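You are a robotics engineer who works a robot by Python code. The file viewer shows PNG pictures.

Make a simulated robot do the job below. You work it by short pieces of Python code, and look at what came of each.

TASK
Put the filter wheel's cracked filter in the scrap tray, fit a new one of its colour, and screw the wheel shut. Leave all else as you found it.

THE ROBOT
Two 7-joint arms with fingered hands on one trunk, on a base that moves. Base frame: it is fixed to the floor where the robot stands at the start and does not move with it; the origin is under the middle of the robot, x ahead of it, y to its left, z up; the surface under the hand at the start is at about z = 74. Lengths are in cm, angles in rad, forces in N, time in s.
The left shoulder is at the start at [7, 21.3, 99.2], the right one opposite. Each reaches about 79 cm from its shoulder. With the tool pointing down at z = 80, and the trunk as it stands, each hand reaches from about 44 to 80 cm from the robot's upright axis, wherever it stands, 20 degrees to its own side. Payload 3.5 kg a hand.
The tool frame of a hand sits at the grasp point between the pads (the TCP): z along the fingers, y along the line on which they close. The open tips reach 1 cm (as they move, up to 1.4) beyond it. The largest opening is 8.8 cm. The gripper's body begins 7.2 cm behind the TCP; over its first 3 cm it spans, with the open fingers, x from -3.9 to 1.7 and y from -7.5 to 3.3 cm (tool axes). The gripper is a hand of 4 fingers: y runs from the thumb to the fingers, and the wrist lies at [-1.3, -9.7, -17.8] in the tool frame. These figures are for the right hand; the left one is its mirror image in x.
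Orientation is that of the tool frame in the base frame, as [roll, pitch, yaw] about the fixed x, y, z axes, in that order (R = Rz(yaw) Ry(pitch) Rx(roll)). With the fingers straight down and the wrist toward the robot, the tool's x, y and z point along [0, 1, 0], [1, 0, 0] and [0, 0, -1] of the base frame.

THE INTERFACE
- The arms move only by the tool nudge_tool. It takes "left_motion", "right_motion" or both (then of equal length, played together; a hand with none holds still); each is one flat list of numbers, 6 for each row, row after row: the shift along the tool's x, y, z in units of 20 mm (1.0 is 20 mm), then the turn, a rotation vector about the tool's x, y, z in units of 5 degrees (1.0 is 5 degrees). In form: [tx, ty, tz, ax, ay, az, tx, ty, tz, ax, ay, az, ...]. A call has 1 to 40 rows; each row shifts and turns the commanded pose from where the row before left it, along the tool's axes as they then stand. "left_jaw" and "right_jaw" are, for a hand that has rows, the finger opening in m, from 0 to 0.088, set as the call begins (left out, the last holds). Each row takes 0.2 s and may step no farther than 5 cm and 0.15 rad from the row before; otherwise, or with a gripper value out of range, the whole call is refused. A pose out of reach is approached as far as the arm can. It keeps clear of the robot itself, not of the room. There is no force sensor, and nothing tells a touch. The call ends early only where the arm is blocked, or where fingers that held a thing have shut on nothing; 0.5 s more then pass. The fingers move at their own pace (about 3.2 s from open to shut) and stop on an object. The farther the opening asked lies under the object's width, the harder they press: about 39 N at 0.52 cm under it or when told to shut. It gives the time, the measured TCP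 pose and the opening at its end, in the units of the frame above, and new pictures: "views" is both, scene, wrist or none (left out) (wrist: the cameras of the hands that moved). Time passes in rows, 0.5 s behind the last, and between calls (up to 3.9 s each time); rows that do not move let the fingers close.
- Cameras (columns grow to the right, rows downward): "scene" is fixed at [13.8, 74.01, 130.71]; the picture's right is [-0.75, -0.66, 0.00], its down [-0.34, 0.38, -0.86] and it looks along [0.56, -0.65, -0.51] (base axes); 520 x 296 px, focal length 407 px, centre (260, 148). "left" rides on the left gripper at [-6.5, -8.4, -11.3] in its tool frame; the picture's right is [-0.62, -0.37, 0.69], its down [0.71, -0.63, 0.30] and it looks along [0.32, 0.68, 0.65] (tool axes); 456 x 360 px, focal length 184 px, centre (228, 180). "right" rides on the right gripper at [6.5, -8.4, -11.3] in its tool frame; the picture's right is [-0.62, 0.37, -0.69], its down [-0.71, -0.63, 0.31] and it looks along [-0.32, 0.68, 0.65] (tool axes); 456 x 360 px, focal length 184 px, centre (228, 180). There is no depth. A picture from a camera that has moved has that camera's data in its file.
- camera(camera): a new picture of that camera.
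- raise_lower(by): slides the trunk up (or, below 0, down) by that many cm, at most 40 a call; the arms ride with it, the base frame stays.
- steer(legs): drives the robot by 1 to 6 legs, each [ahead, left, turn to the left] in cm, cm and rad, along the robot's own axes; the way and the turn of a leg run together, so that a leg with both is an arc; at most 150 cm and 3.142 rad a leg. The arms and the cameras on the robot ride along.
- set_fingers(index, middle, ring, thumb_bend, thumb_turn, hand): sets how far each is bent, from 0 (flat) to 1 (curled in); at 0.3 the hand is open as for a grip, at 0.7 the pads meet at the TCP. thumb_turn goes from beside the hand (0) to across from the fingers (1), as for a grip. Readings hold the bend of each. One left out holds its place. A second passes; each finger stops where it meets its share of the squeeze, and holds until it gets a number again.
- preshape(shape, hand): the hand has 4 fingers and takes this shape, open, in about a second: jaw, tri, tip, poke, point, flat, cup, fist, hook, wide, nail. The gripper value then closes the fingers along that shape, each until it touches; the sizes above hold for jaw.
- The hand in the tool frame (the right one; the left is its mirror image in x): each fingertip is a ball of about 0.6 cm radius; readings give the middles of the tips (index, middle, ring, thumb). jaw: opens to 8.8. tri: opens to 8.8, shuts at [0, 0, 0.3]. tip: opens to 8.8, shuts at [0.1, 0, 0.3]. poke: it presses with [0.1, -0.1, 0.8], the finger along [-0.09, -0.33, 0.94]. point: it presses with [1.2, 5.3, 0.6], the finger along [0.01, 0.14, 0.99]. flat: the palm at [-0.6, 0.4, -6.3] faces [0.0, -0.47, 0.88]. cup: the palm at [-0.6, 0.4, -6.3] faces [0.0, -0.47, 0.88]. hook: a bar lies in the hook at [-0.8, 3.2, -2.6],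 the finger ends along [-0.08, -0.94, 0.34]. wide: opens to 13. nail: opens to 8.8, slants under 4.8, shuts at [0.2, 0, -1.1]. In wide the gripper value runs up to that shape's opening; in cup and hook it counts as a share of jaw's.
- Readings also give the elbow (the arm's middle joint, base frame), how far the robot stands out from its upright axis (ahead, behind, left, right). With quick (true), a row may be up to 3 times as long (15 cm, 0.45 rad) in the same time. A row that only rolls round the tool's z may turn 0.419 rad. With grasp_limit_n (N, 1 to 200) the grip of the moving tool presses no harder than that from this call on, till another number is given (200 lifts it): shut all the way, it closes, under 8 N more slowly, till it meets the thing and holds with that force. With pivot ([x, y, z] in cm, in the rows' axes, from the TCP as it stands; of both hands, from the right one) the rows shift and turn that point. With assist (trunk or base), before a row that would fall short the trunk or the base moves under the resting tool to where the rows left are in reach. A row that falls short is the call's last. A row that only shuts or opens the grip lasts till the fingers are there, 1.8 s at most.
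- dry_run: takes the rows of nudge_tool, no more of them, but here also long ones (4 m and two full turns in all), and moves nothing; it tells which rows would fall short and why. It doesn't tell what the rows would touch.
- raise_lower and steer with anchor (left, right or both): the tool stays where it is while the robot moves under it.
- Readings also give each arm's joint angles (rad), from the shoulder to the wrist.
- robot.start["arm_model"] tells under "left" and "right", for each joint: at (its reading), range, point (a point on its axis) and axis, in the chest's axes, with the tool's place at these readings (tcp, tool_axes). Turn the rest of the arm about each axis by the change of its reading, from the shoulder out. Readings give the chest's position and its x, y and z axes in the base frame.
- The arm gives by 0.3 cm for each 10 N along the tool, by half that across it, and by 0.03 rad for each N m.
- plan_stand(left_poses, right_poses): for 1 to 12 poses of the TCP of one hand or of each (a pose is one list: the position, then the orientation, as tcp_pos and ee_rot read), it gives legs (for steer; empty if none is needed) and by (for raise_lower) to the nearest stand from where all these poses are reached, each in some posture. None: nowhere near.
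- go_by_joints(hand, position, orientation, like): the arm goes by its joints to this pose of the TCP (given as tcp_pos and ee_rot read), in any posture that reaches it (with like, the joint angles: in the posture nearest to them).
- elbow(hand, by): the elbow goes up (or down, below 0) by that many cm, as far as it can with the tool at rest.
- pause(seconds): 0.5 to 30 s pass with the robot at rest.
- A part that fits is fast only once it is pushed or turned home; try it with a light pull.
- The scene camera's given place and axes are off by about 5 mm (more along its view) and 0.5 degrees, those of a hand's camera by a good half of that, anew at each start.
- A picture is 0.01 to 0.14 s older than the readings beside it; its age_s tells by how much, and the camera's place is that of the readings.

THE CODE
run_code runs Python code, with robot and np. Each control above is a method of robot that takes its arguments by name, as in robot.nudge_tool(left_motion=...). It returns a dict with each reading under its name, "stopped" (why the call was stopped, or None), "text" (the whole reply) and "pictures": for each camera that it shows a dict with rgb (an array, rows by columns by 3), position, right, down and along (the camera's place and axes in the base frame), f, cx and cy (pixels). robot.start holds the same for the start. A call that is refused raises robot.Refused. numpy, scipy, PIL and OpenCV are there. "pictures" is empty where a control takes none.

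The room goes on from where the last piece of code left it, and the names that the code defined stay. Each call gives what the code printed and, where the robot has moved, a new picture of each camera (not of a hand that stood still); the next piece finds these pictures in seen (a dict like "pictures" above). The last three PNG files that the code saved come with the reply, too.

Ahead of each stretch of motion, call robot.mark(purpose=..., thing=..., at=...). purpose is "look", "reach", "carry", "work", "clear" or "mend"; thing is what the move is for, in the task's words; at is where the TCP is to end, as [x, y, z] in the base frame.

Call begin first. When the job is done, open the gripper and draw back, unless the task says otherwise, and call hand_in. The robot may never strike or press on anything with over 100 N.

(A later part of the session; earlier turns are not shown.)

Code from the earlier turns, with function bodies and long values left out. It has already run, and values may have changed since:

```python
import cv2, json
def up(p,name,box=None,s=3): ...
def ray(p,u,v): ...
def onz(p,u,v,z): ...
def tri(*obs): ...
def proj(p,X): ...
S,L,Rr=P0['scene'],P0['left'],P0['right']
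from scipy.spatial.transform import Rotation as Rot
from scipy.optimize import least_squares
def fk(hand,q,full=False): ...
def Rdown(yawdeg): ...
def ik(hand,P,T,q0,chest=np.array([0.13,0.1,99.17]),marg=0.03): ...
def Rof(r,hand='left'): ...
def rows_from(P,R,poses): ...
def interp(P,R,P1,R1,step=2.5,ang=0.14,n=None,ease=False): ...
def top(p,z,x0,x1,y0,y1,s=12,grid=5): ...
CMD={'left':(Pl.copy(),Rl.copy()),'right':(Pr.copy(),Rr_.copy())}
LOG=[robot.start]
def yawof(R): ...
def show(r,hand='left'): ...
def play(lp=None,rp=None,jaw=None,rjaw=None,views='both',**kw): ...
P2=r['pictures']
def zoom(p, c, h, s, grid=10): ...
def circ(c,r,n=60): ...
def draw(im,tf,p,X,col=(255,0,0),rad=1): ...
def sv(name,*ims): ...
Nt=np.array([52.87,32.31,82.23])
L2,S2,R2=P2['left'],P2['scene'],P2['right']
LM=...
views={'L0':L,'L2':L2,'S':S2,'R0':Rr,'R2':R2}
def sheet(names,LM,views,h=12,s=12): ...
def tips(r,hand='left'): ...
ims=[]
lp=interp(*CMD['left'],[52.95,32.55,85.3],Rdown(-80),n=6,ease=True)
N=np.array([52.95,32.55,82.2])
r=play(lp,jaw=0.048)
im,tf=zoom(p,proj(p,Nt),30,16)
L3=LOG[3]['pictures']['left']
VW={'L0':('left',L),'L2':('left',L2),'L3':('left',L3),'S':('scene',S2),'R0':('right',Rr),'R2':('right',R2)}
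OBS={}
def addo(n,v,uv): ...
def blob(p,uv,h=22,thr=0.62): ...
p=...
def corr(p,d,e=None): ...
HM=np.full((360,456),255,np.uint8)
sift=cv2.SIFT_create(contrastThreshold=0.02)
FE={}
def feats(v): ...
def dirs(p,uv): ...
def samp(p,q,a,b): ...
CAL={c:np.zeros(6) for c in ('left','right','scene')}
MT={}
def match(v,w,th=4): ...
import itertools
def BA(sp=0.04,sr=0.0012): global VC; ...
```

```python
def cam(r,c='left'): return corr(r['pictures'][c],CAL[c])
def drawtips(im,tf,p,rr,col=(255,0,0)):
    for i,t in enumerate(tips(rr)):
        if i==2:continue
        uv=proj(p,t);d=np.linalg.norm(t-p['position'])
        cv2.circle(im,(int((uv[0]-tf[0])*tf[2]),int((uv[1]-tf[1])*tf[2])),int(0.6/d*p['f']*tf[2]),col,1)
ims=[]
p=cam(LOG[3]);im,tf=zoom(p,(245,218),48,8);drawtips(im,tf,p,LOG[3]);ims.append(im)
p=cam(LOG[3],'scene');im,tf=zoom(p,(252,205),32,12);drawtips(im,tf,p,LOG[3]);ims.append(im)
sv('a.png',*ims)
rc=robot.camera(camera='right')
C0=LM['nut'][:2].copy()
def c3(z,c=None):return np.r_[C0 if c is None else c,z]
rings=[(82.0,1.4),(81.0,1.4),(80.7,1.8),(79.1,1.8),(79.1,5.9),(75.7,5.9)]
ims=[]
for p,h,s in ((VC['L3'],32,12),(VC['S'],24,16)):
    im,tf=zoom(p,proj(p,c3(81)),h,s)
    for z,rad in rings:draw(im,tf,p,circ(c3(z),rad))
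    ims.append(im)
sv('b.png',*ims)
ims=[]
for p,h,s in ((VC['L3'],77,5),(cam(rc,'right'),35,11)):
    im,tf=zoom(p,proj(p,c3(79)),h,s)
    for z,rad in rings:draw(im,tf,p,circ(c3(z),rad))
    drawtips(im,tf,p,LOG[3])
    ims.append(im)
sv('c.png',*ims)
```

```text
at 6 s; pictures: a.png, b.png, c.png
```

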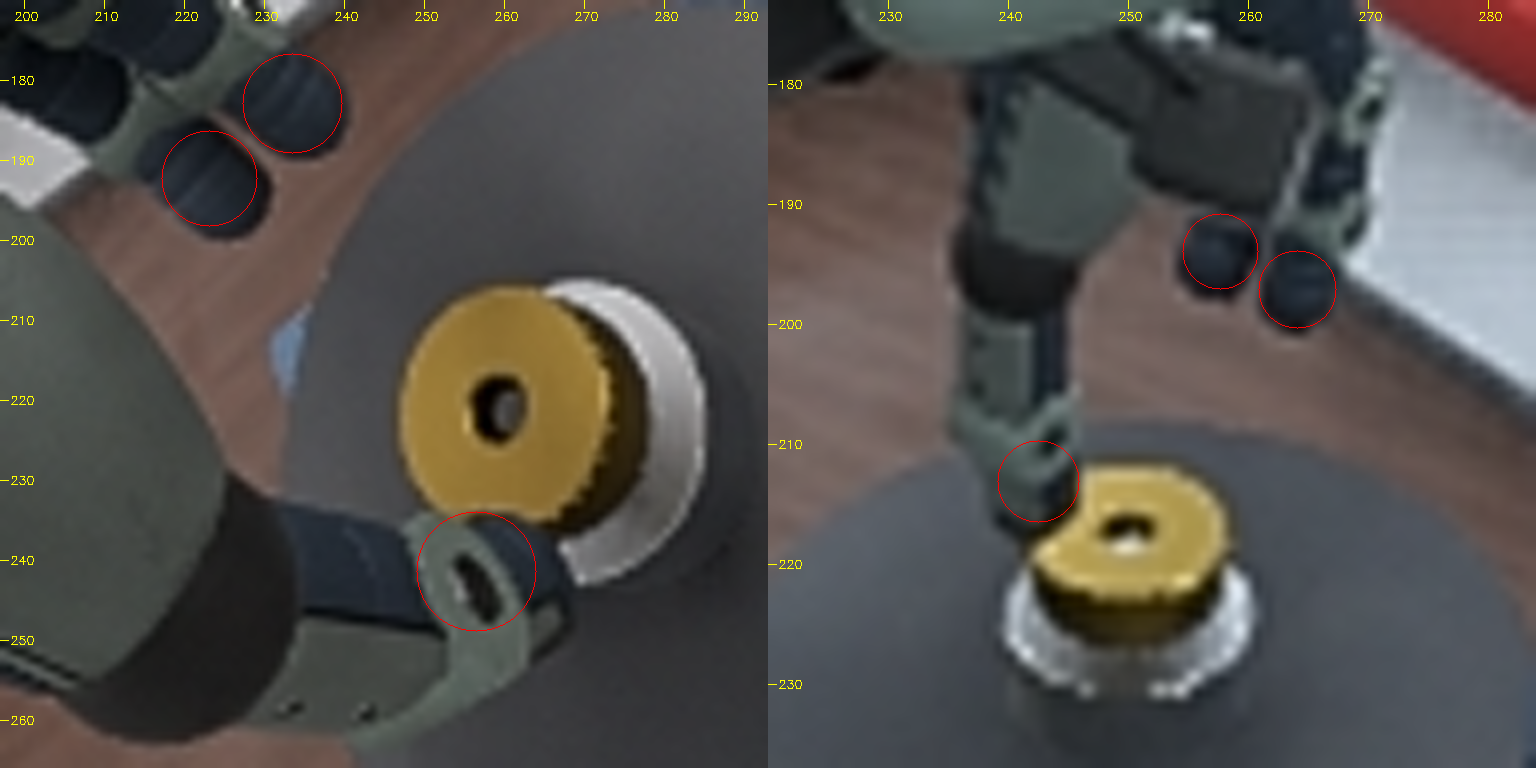

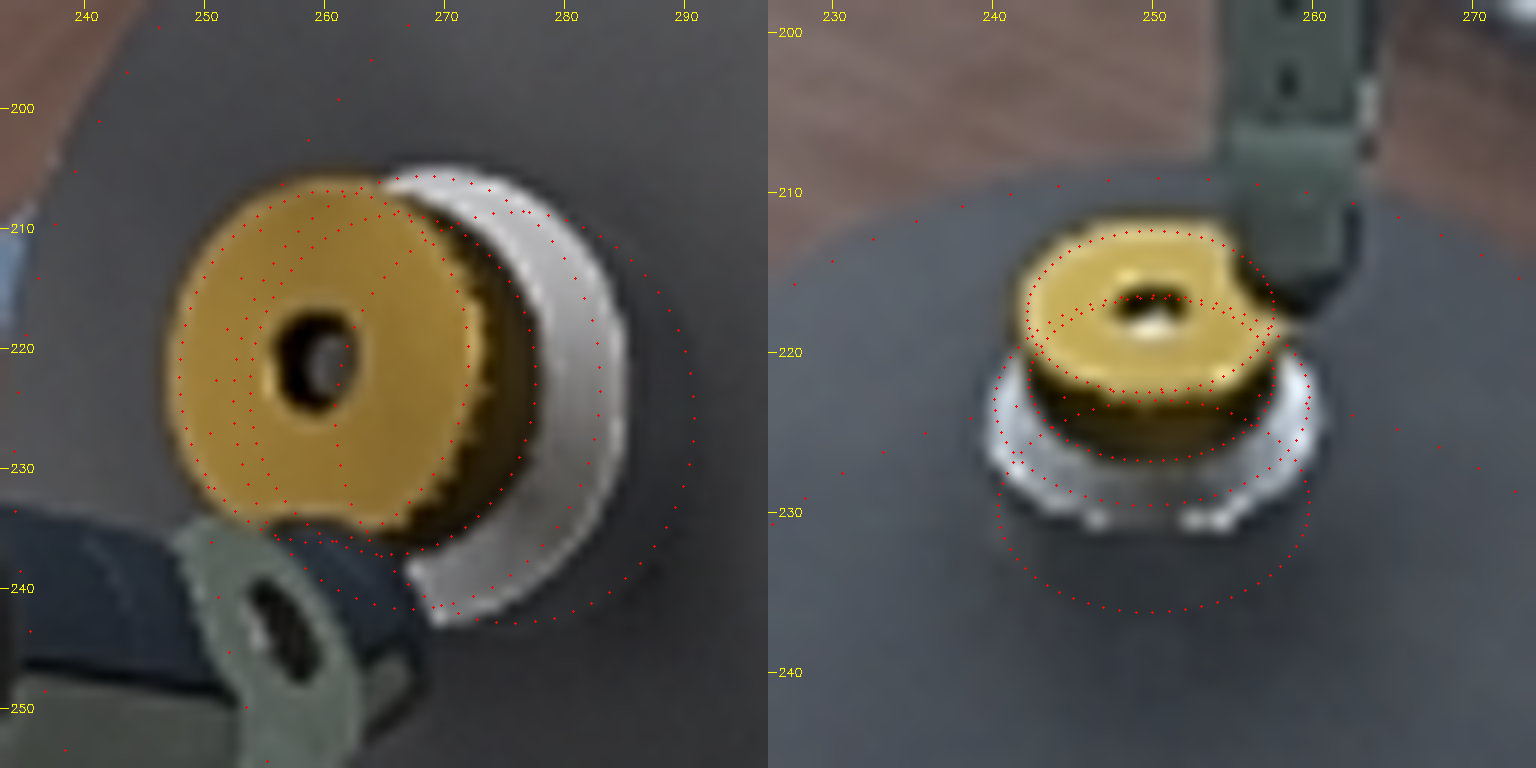

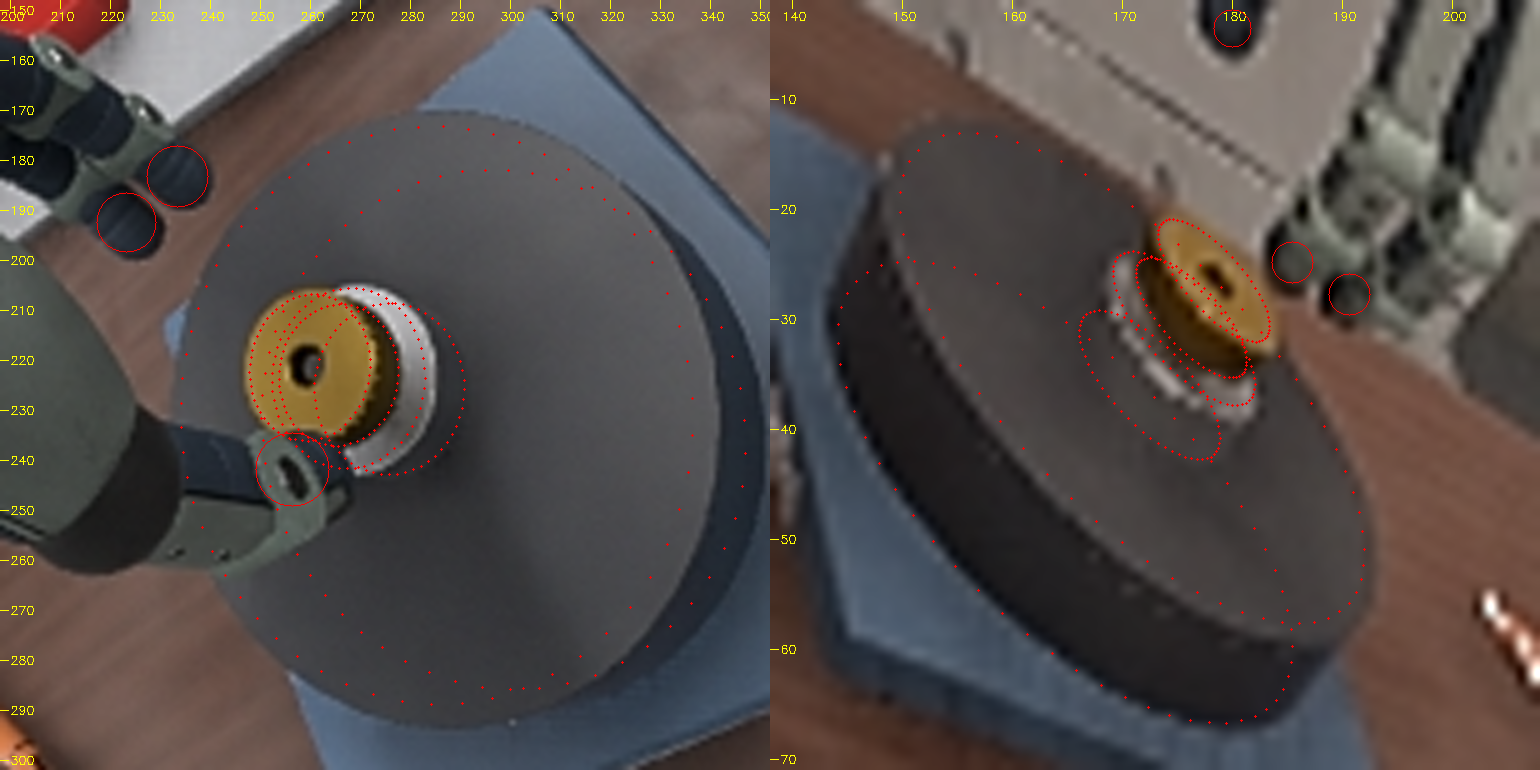

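```python
def meas(hand='left'): return np.array(LOG[-1][hand+'_tcp_pos'])
def err(hand='left'): return meas(hand)-CMD[hand][0]
def look(r,X,name='a.png',rings=(),h=48,s=8):
    ims=[]
    for c,hh,ss in (('left',h,s),('scene',32,12)):
        if c not in r['pictures']:continue
        p=cam(r,c);im,tf=zoom(p,proj(p,X),hh,ss);drawtips(im,tf,p,r)
        for cc,rad in rings:draw(im,tf,p,circ(cc,rad,36),col=(0,255,255))
        ims.append(im)
    sv(name,*ims)
G=np.array([53.27,32.43,81.85])
robot.mark(purpose='reach',thing='thumb nut',at=G.tolist())
T=G-err()
lp=[(T+[-.1,-.05,2.4],Rdown(-80)),(T+[0,0,1.2],Rdown(-80)),(T+[0,0,.4],Rdown(-80)),(T,Rdown(-80))]
r=play(lp,jaw=0.042)
look(r,c3(81.5),rings=[(c3(82),1.5)])
```

```text
# 4 t 7.1 stop None pos [53.46 32.5  81.89] err [ 0.07 -0.28  0.15] yaw -80.2 rerr [ 0.37  0.06 -0.2 ] gap 4.11 
   tips [[-0.73, 2.66, 0.32], [0.8, 2.68, 0.4], [2.15, -0.6, -4.6], [0.02, -2.73, 0.19]] bend [0.51, 0.51, 0.95, 0.52, 1.0] chest [0.29, -0.04, 99.08]
at 7 s; pictures: scene, left, a.png
```

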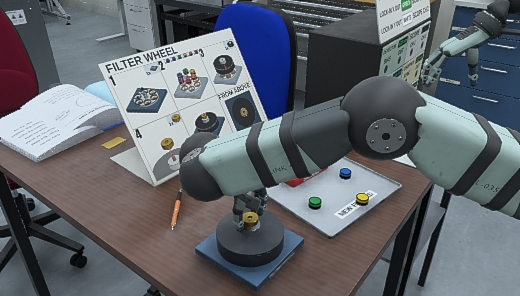

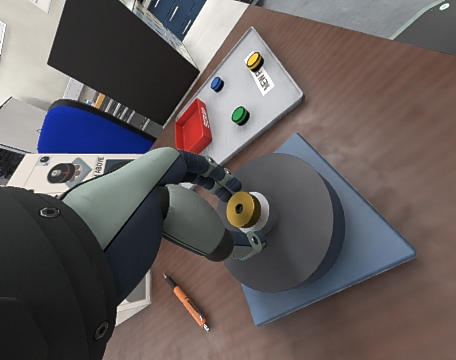

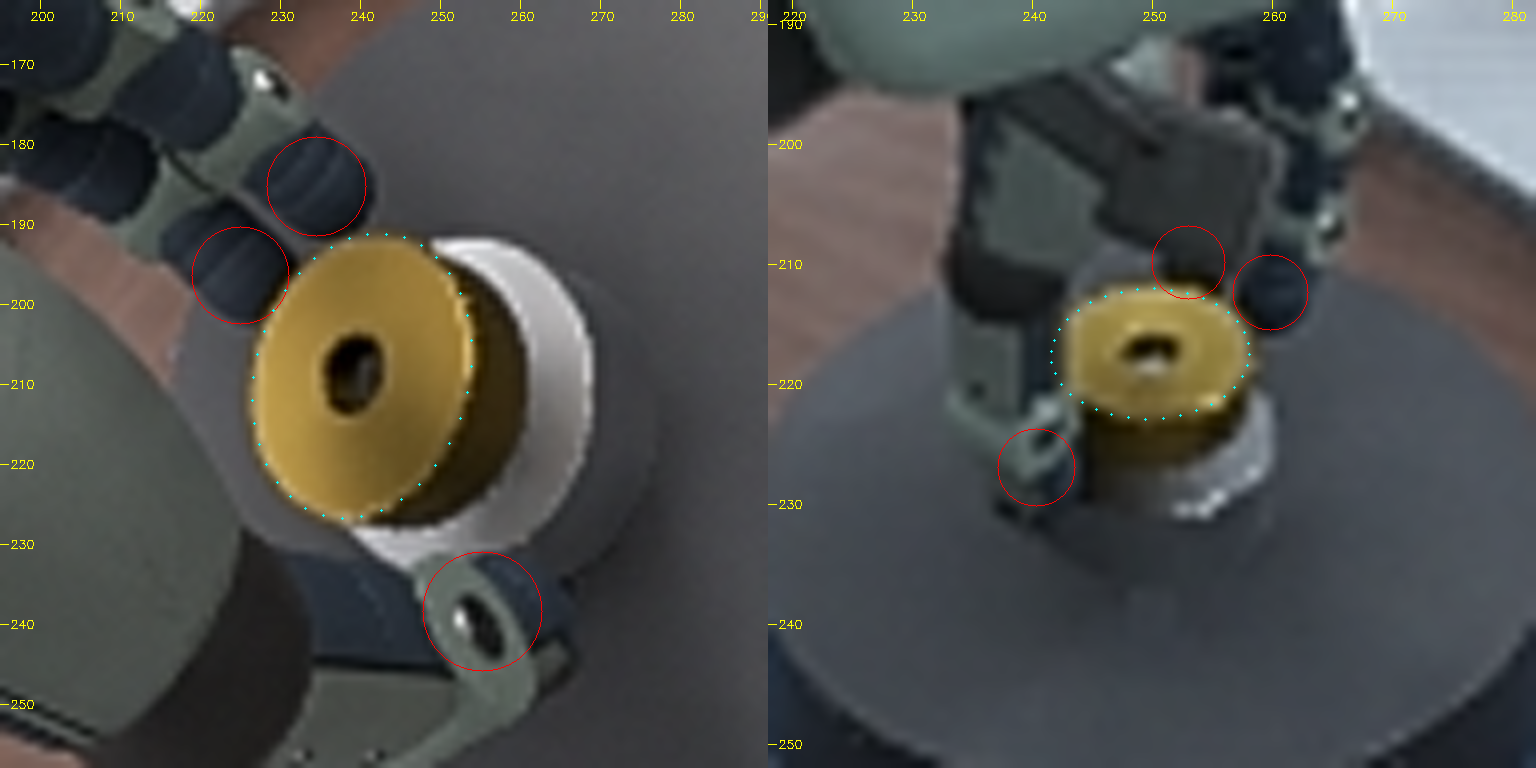

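```python
T=CMD['left'][0]+[-.13,-.04,-.02]
r=play([(T,Rdown(-80))]*2,jaw=0.0,grasp_limit_n=18)
look(r,c3(81.5),rings=[(c3(82),1.5)])
```

```text
# 5 t 8.0 stop None pos [53.33 32.35 81.77] err [ 0.07 -0.39  0.05] yaw -80.3 rerr [ 0.38  0.01 -0.26] gap 2.72 
   tips [[-0.77, 1.9, 0.26], [0.73, 1.93, 0.3], [2.15, -0.6, -4.6], [-0.03, -2.06, 0.31]] bend [0.58, 0.57, 0.95, 0.57, 1.0] chest [0.29, -0.07, 99.08]
at 8 s; pictures: scene, left, a.png
```

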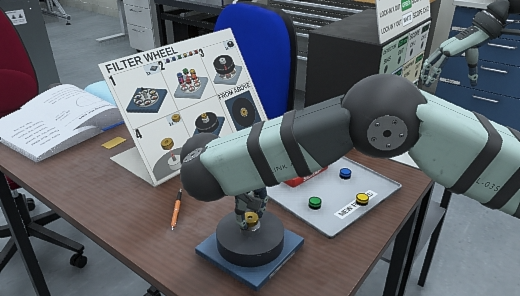

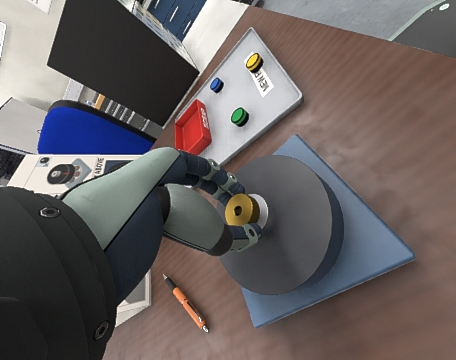

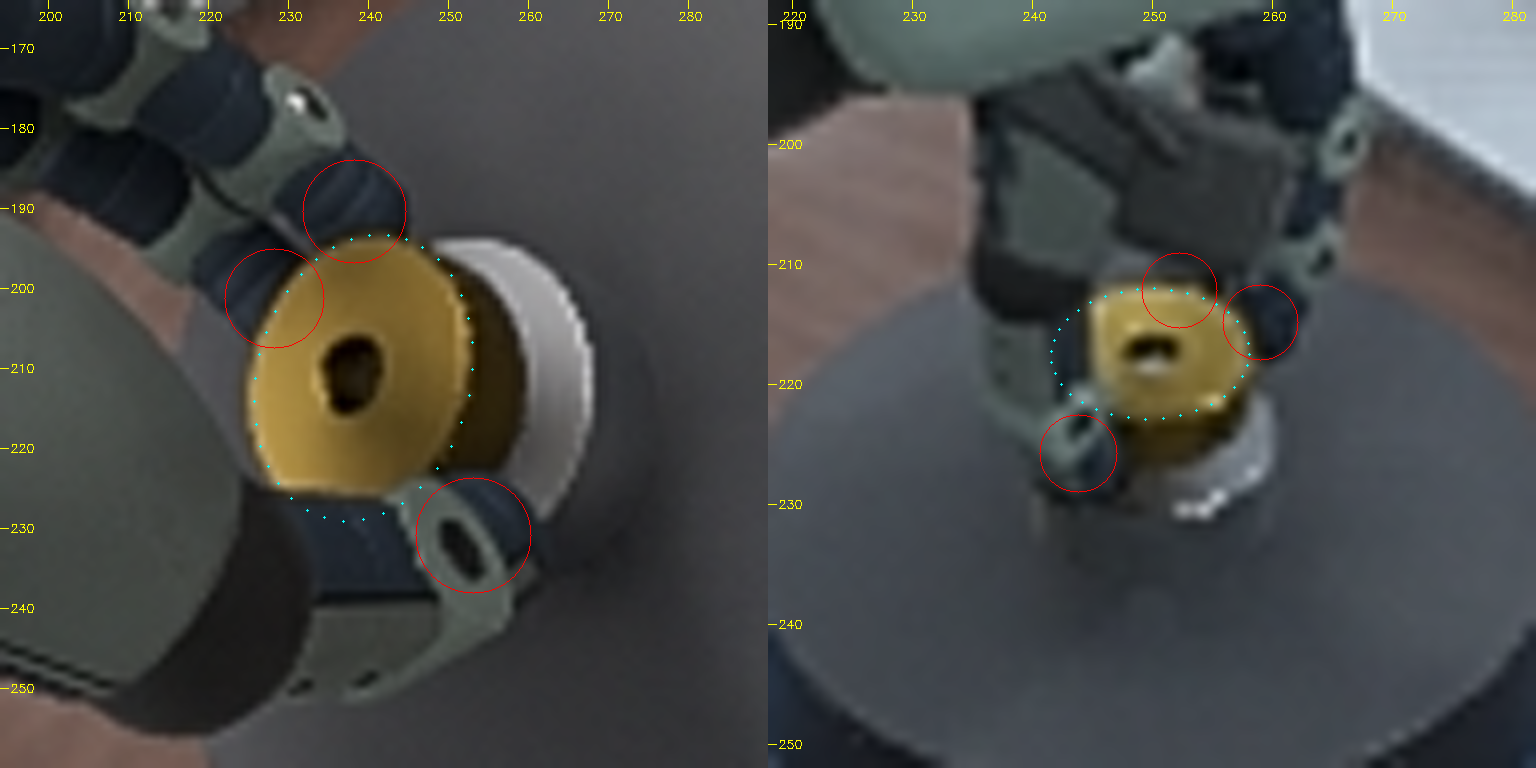

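```python
robot.mark(purpose='work',thing='thumb nut (unscrew)',at=G.tolist())
T=CMD['left'][0].copy()
r=play([(T+[.02*i,0,.005*i],Rdown(-80+8*i)) for i in (1,2,3)])
look(r,c3(81.5),rings=[(c3(82),1.5)])
def platecheck(r,name='b.png'):
    a=zoom(S2,(250,245),62,6)[0];b=zoom(r['pictures']['scene'],(250,245),62,6)[0]
    sv(name,b,cv2.absdiff(a,b)*2)
platecheck(r)
```

```text
# 6 t 9.1 stop None pos [53.29 32.33 81.76] err [-0.03 -0.41  0.03] yaw -56.1 rerr [-0.06  0.03 -0.08] gap 2.2 
   tips [[-0.76, 1.76, 0.29], [0.71, 1.81, 0.33], [2.12, -0.62, -5.2], [-0.05, -1.69, 0.2]] bend [0.6, 0.59, 0.99, 0.6, 1.0] chest [0.23, -0.01, 99.24]
at 9 s; pictures: scene, left, a.png, b.png
```

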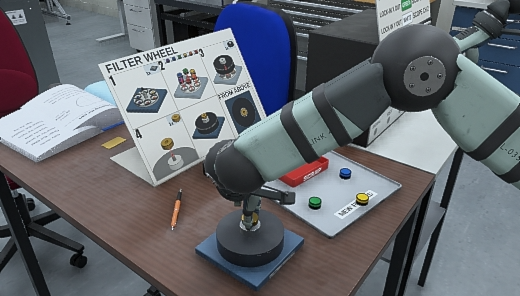

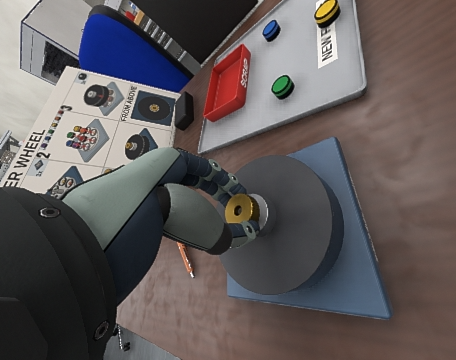

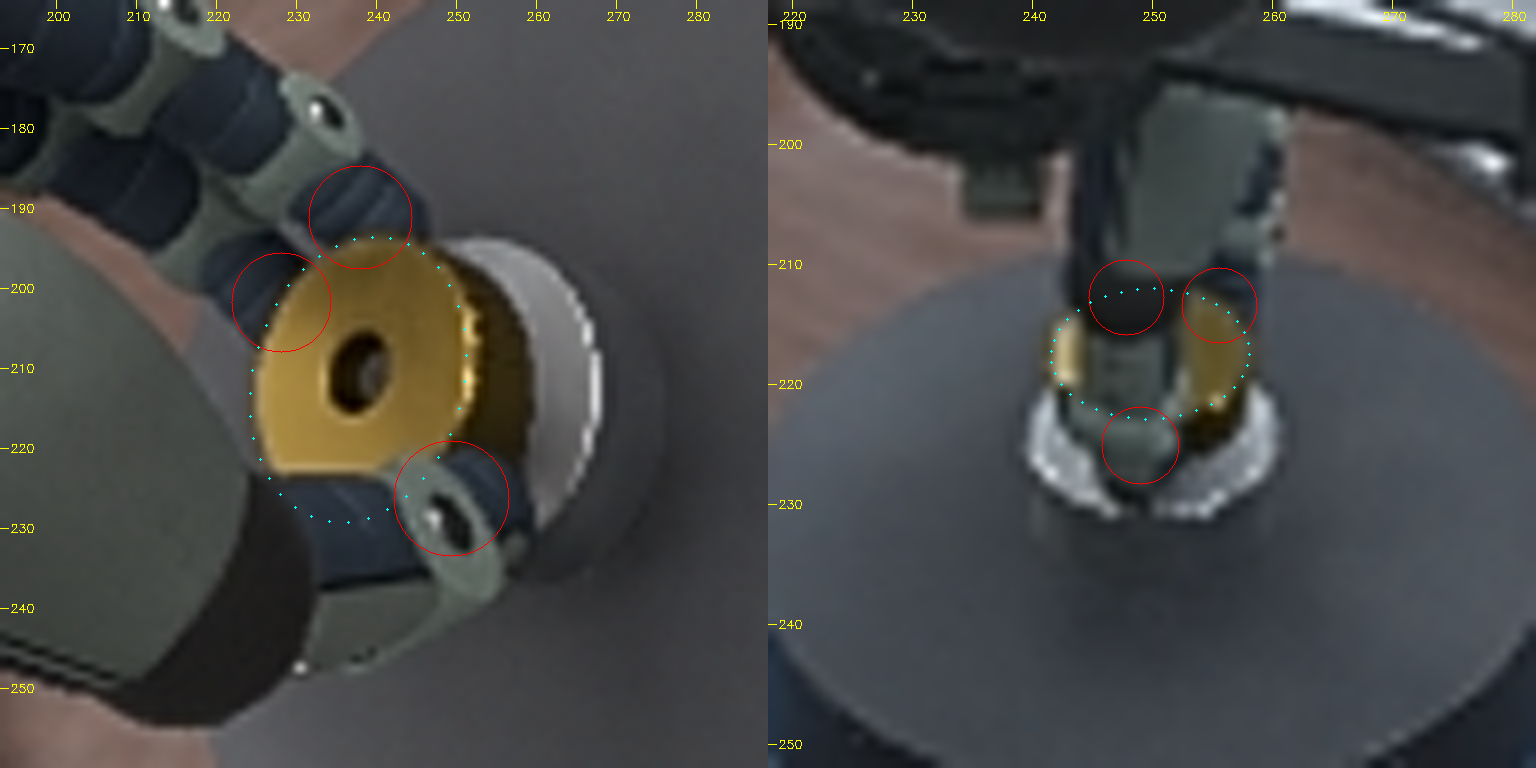

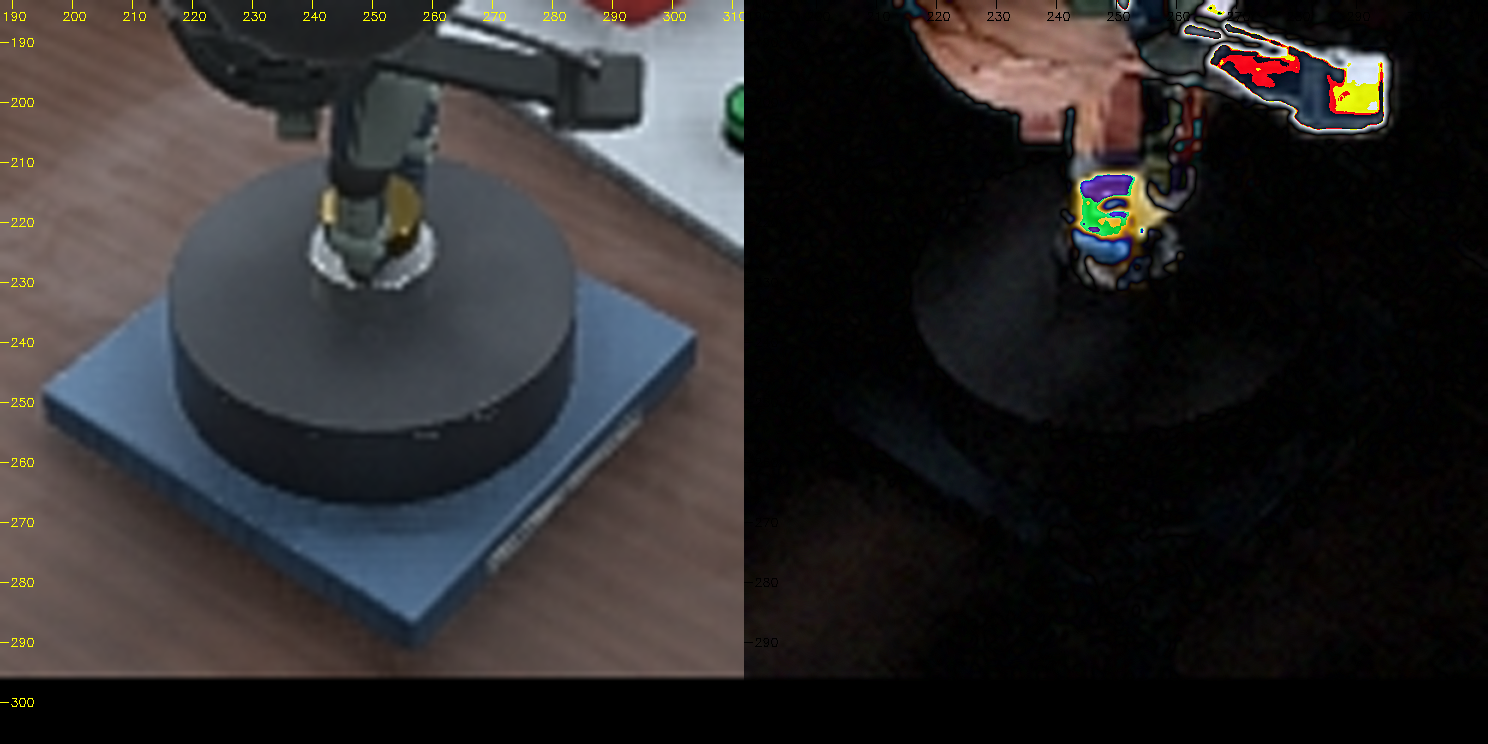

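```python
def turn(y1,dP=(0,0,0),dstep=10.5,y0=None):
    P,R=CMD['left'];y0=yawof(R) if y0 is None else y0
    n=int(np.ceil(abs(y1-y0)/dstep))+1
    w=np.ones(n);w[0]=w[-1]=0.5;s=np.cumsum(w)/w.sum()
    return [(P+np.array(dP)*k,Rdown(y0+(y1-y0)*k)) for k in s]
r=play(turn(45,(0,0,0.06)))
print([l for l in r['text'].split('\n') if 'allow' in l or 'left_joint' in l])
look(r,c3(81.5),rings=[(c3(82),1.5)]);platecheck(r)
print(robot.dry_run(left_motion=rows_from(*CMD['left'],turn(160)))['text'])
```

```text
# 7 t 11.7 stop None pos [53.37 32.29 81.77] err [ 0.05 -0.45 -0.03] yaw 45.2 rerr [ 0.15 -0.55  0.16] gap 2.09 
   tips [[-0.82, 1.57, 0.35], [0.69, 1.77, 0.29], [2.03, -0.36, -5.54], [0.0, -1.74, 0.2]] bend [0.61, 0.6, 1.0, 0.59, 1.0] chest [0.28, -0.14, 99.21]
['left_joint angles: [2.487, -0.202, -0.291, 1.922, 0.094, -0.108, 0.724]', "left joints allow a turn about the tool's z of: [2.443, -3.665]"]
every row is in reach
left fingertips at the last pose, as now bent (base frame): [[52.0, 33.8, 81.5], [51.4, 32.5, 81.5], [52.8, 30.4, 87.4], [54.9, 31.9, 81.6]]
at 12 s; pictures: scene, left, a.png, b.png
```

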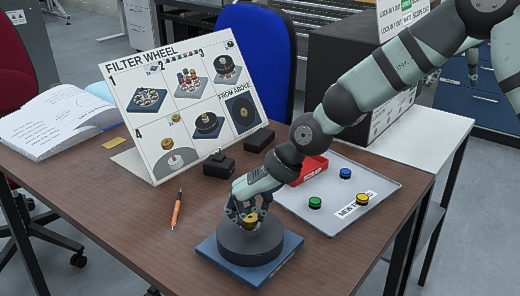

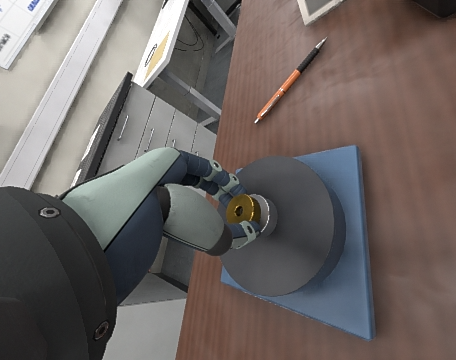

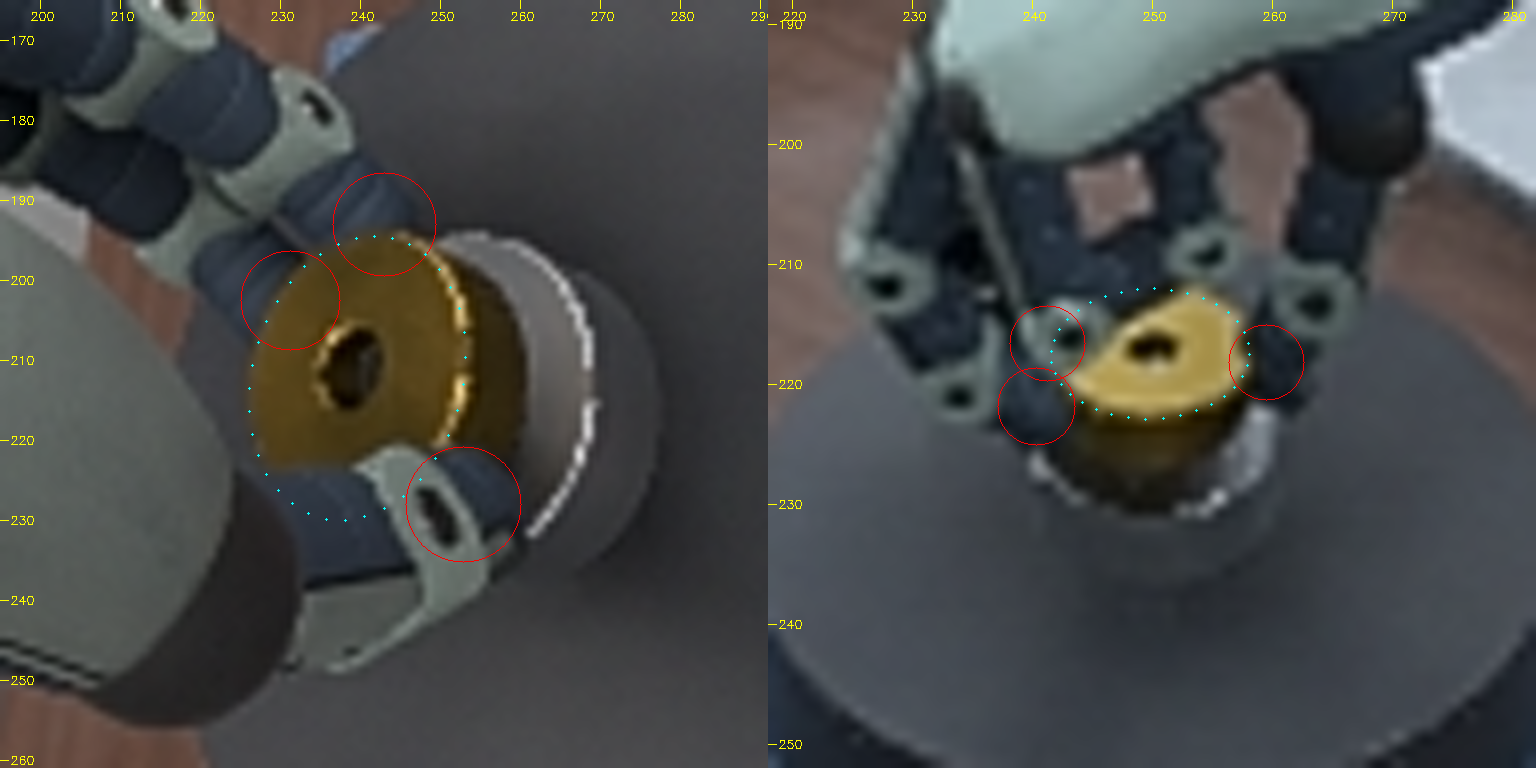

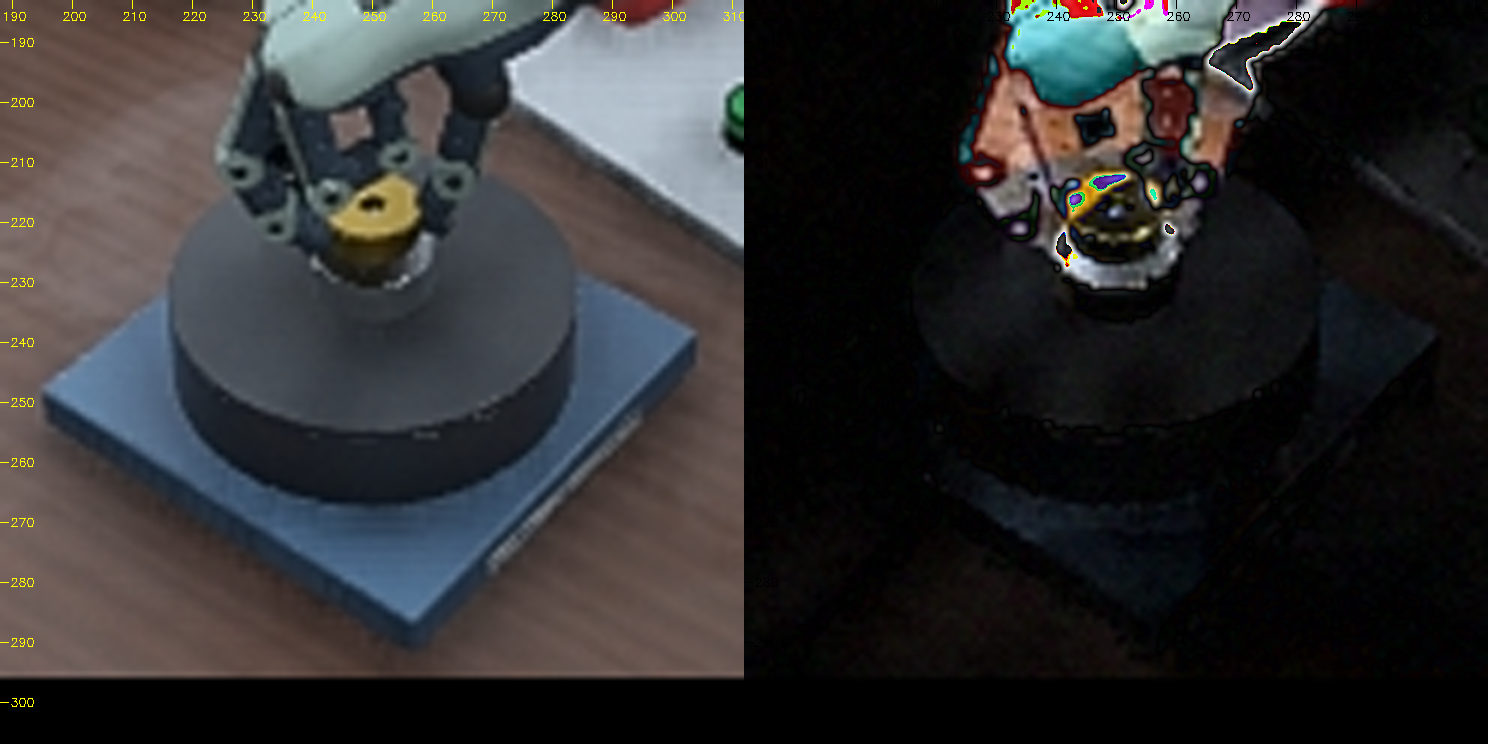

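```python
r=play(turn(160,(-.06,.1,0.1)))
print([l for l in r['text'].split('\n') if 'allow' in l or 'left_joint' in l])
look(r,c3(81.5),rings=[(c3(82),1.5)]);platecheck(r)
def rview(X,rings=(),h=24,s=16):
    rc=robot.camera(camera='right');p=cam(rc,'right');im,tf=zoom(p,proj(p,X),h,s)
    for cc,rad in rings:draw(im,tf,p,circ(cc,rad,36),col=(0,255,255))
    return im
sv('c.png',rview(c3(81.5),[(c3(82),1.5)]))
```

```text
# 8 t 14.5 stop None pos [53.29 32.47 81.82] err [ 0.03 -0.37 -0.08] yaw 159.9 rerr [ 0.29 -0.2  -0.07] gap 2.05 
   tips [[-0.79, 1.48, 0.22], [0.86, 1.66, 0.34], [2.03, -0.36, -5.54], [0.1, -1.88, 0.13]] bend [0.62, 0.6, 1.0, 0.6, 1.0] chest [0.37, -0.12, 99.16]
['left_joint angles: [1.888, -0.124, -0.431, 0.791, 0.766, -1.782, 1.833]', "left joints allow a turn about the tool's z of: [4.538, -1.745]"]
at 14 s; pictures: scene, left, a.png, b.png, c.png
```

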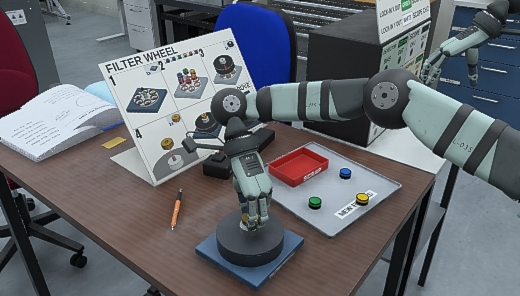

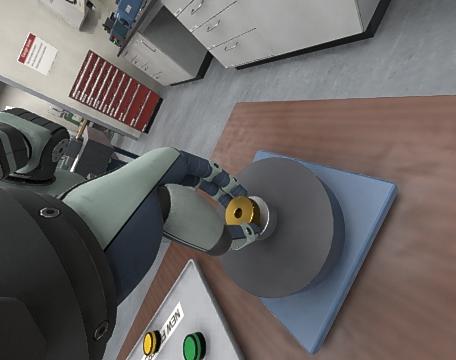

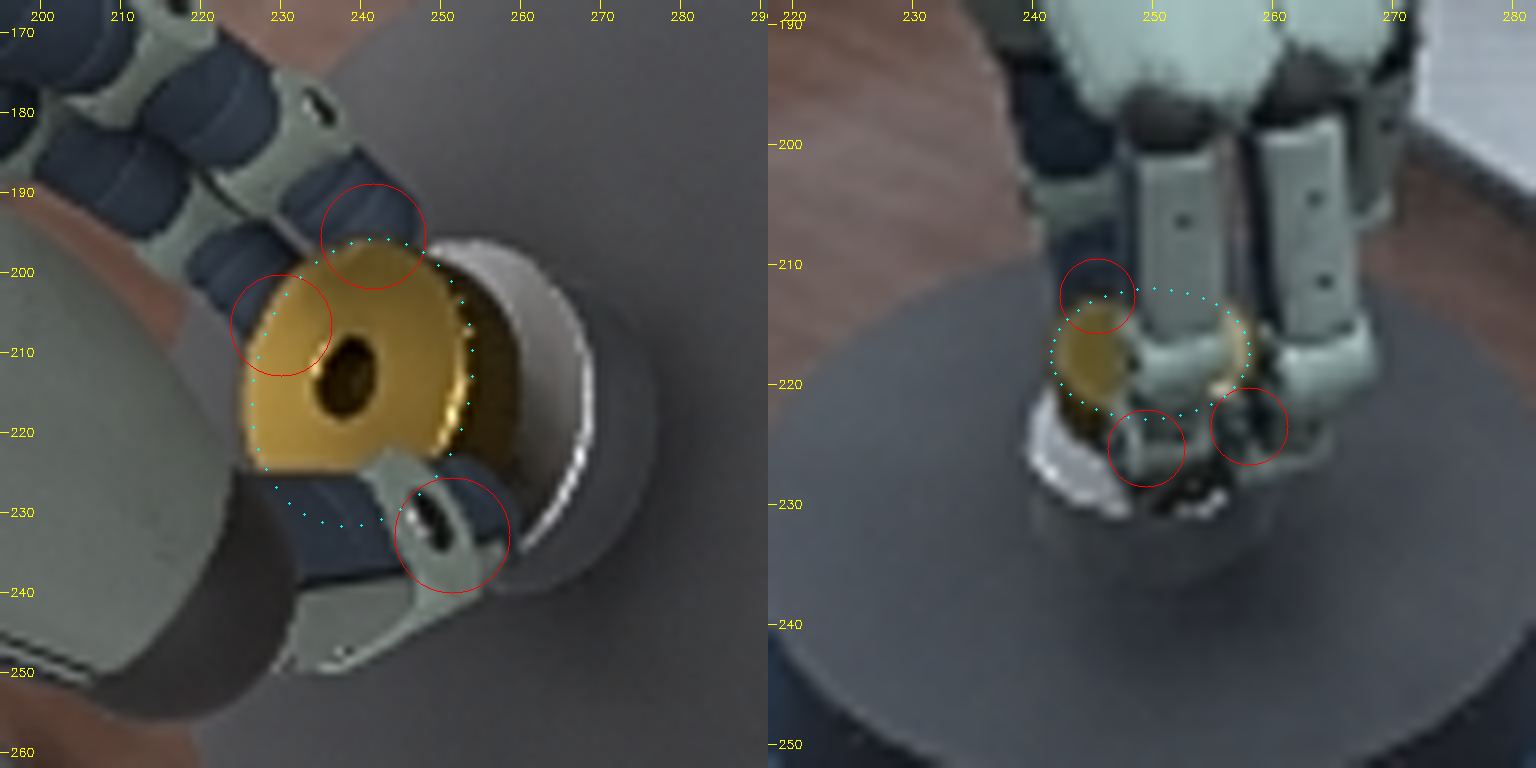

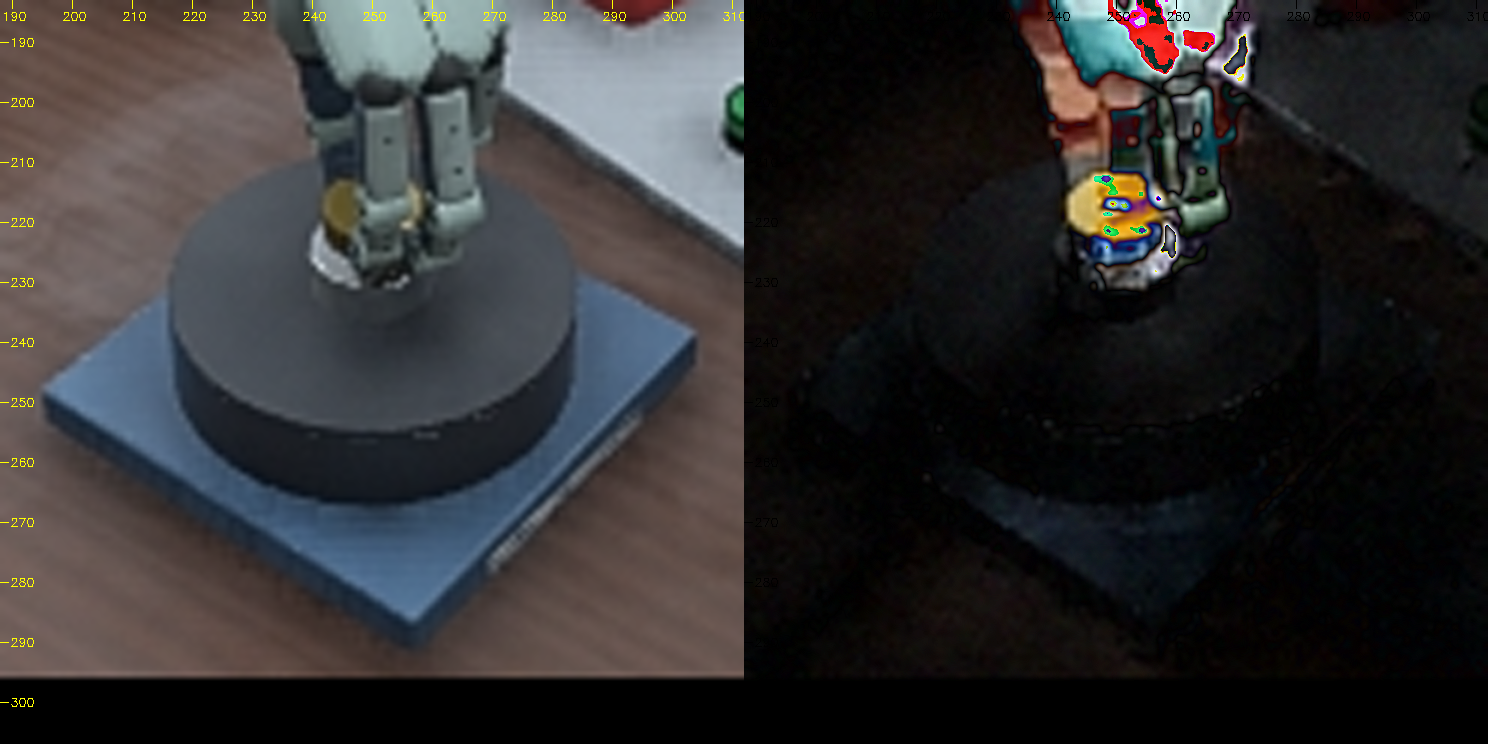

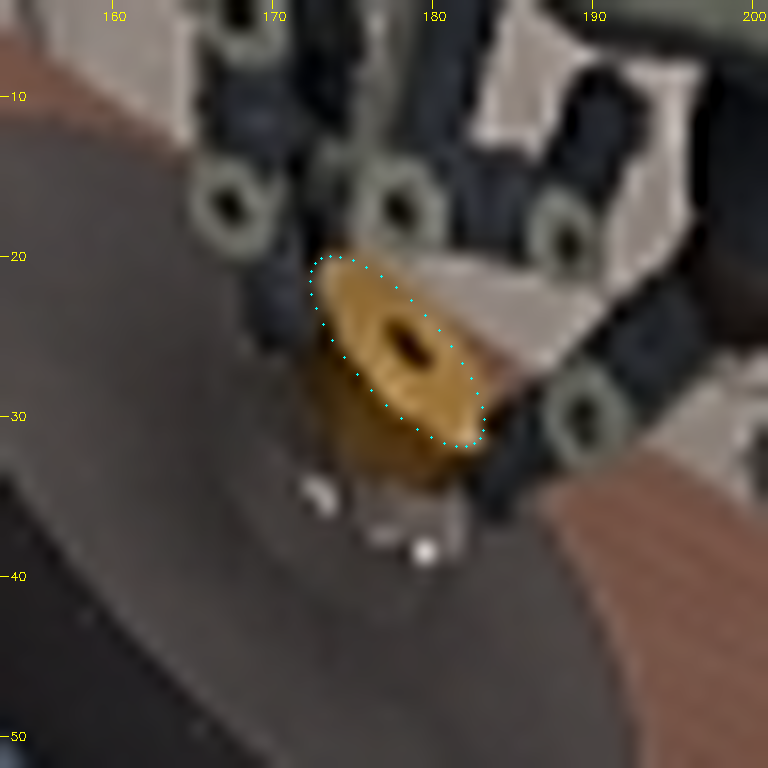

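```python
P,R=CMD['left']
lp=[(P,R)]+turn(-80,(0.04,-.05,-0.03),dstep=19)
print(robot.dry_run(left_motion=rows_from(P,R,lp))['text'])
r=play(lp,jaw=0.043)
print([l for l in r['text'].split('\n') if 'allow' in l or 'left_joint' in l])
look(r,c3(81.5),rings=[(c3(82),1.5),(c3(80.6),1.95)]);platecheck(r)
```

```text
every row is in reach
left fingertips at the last pose, as now bent (base frame): [[52.6, 31.0, 81.6], [54.3, 31.1, 81.6], [55.2, 33.3, 87.5], [52.9, 34.5, 81.7]]
# 9 t 19.0 stop None pos [53.16 32.8  82.1 ] err [-0.14  0.01  0.23] yaw -80.4 rerr [ 0.19 -0.2  -0.37] gap 4.32 
   tips [[-0.83, 2.7, 0.24], [0.78, 2.79, 0.42], [2.06, -0.58, -4.58], [-0.03, -2.81, 0.27]] bend [0.51, 0.5, 0.95, 0.51, 1.0] chest [0.31, -0.02, 99.22]
['left_joint angles: [2.192, 0.504, -0.26, 1.14, -1.049, -0.951, -1.073]', "left joints allow a turn about the tool's z of: [0.349, -5.934]"]
at 19 s; pictures: scene, left, a.png, b.png
```

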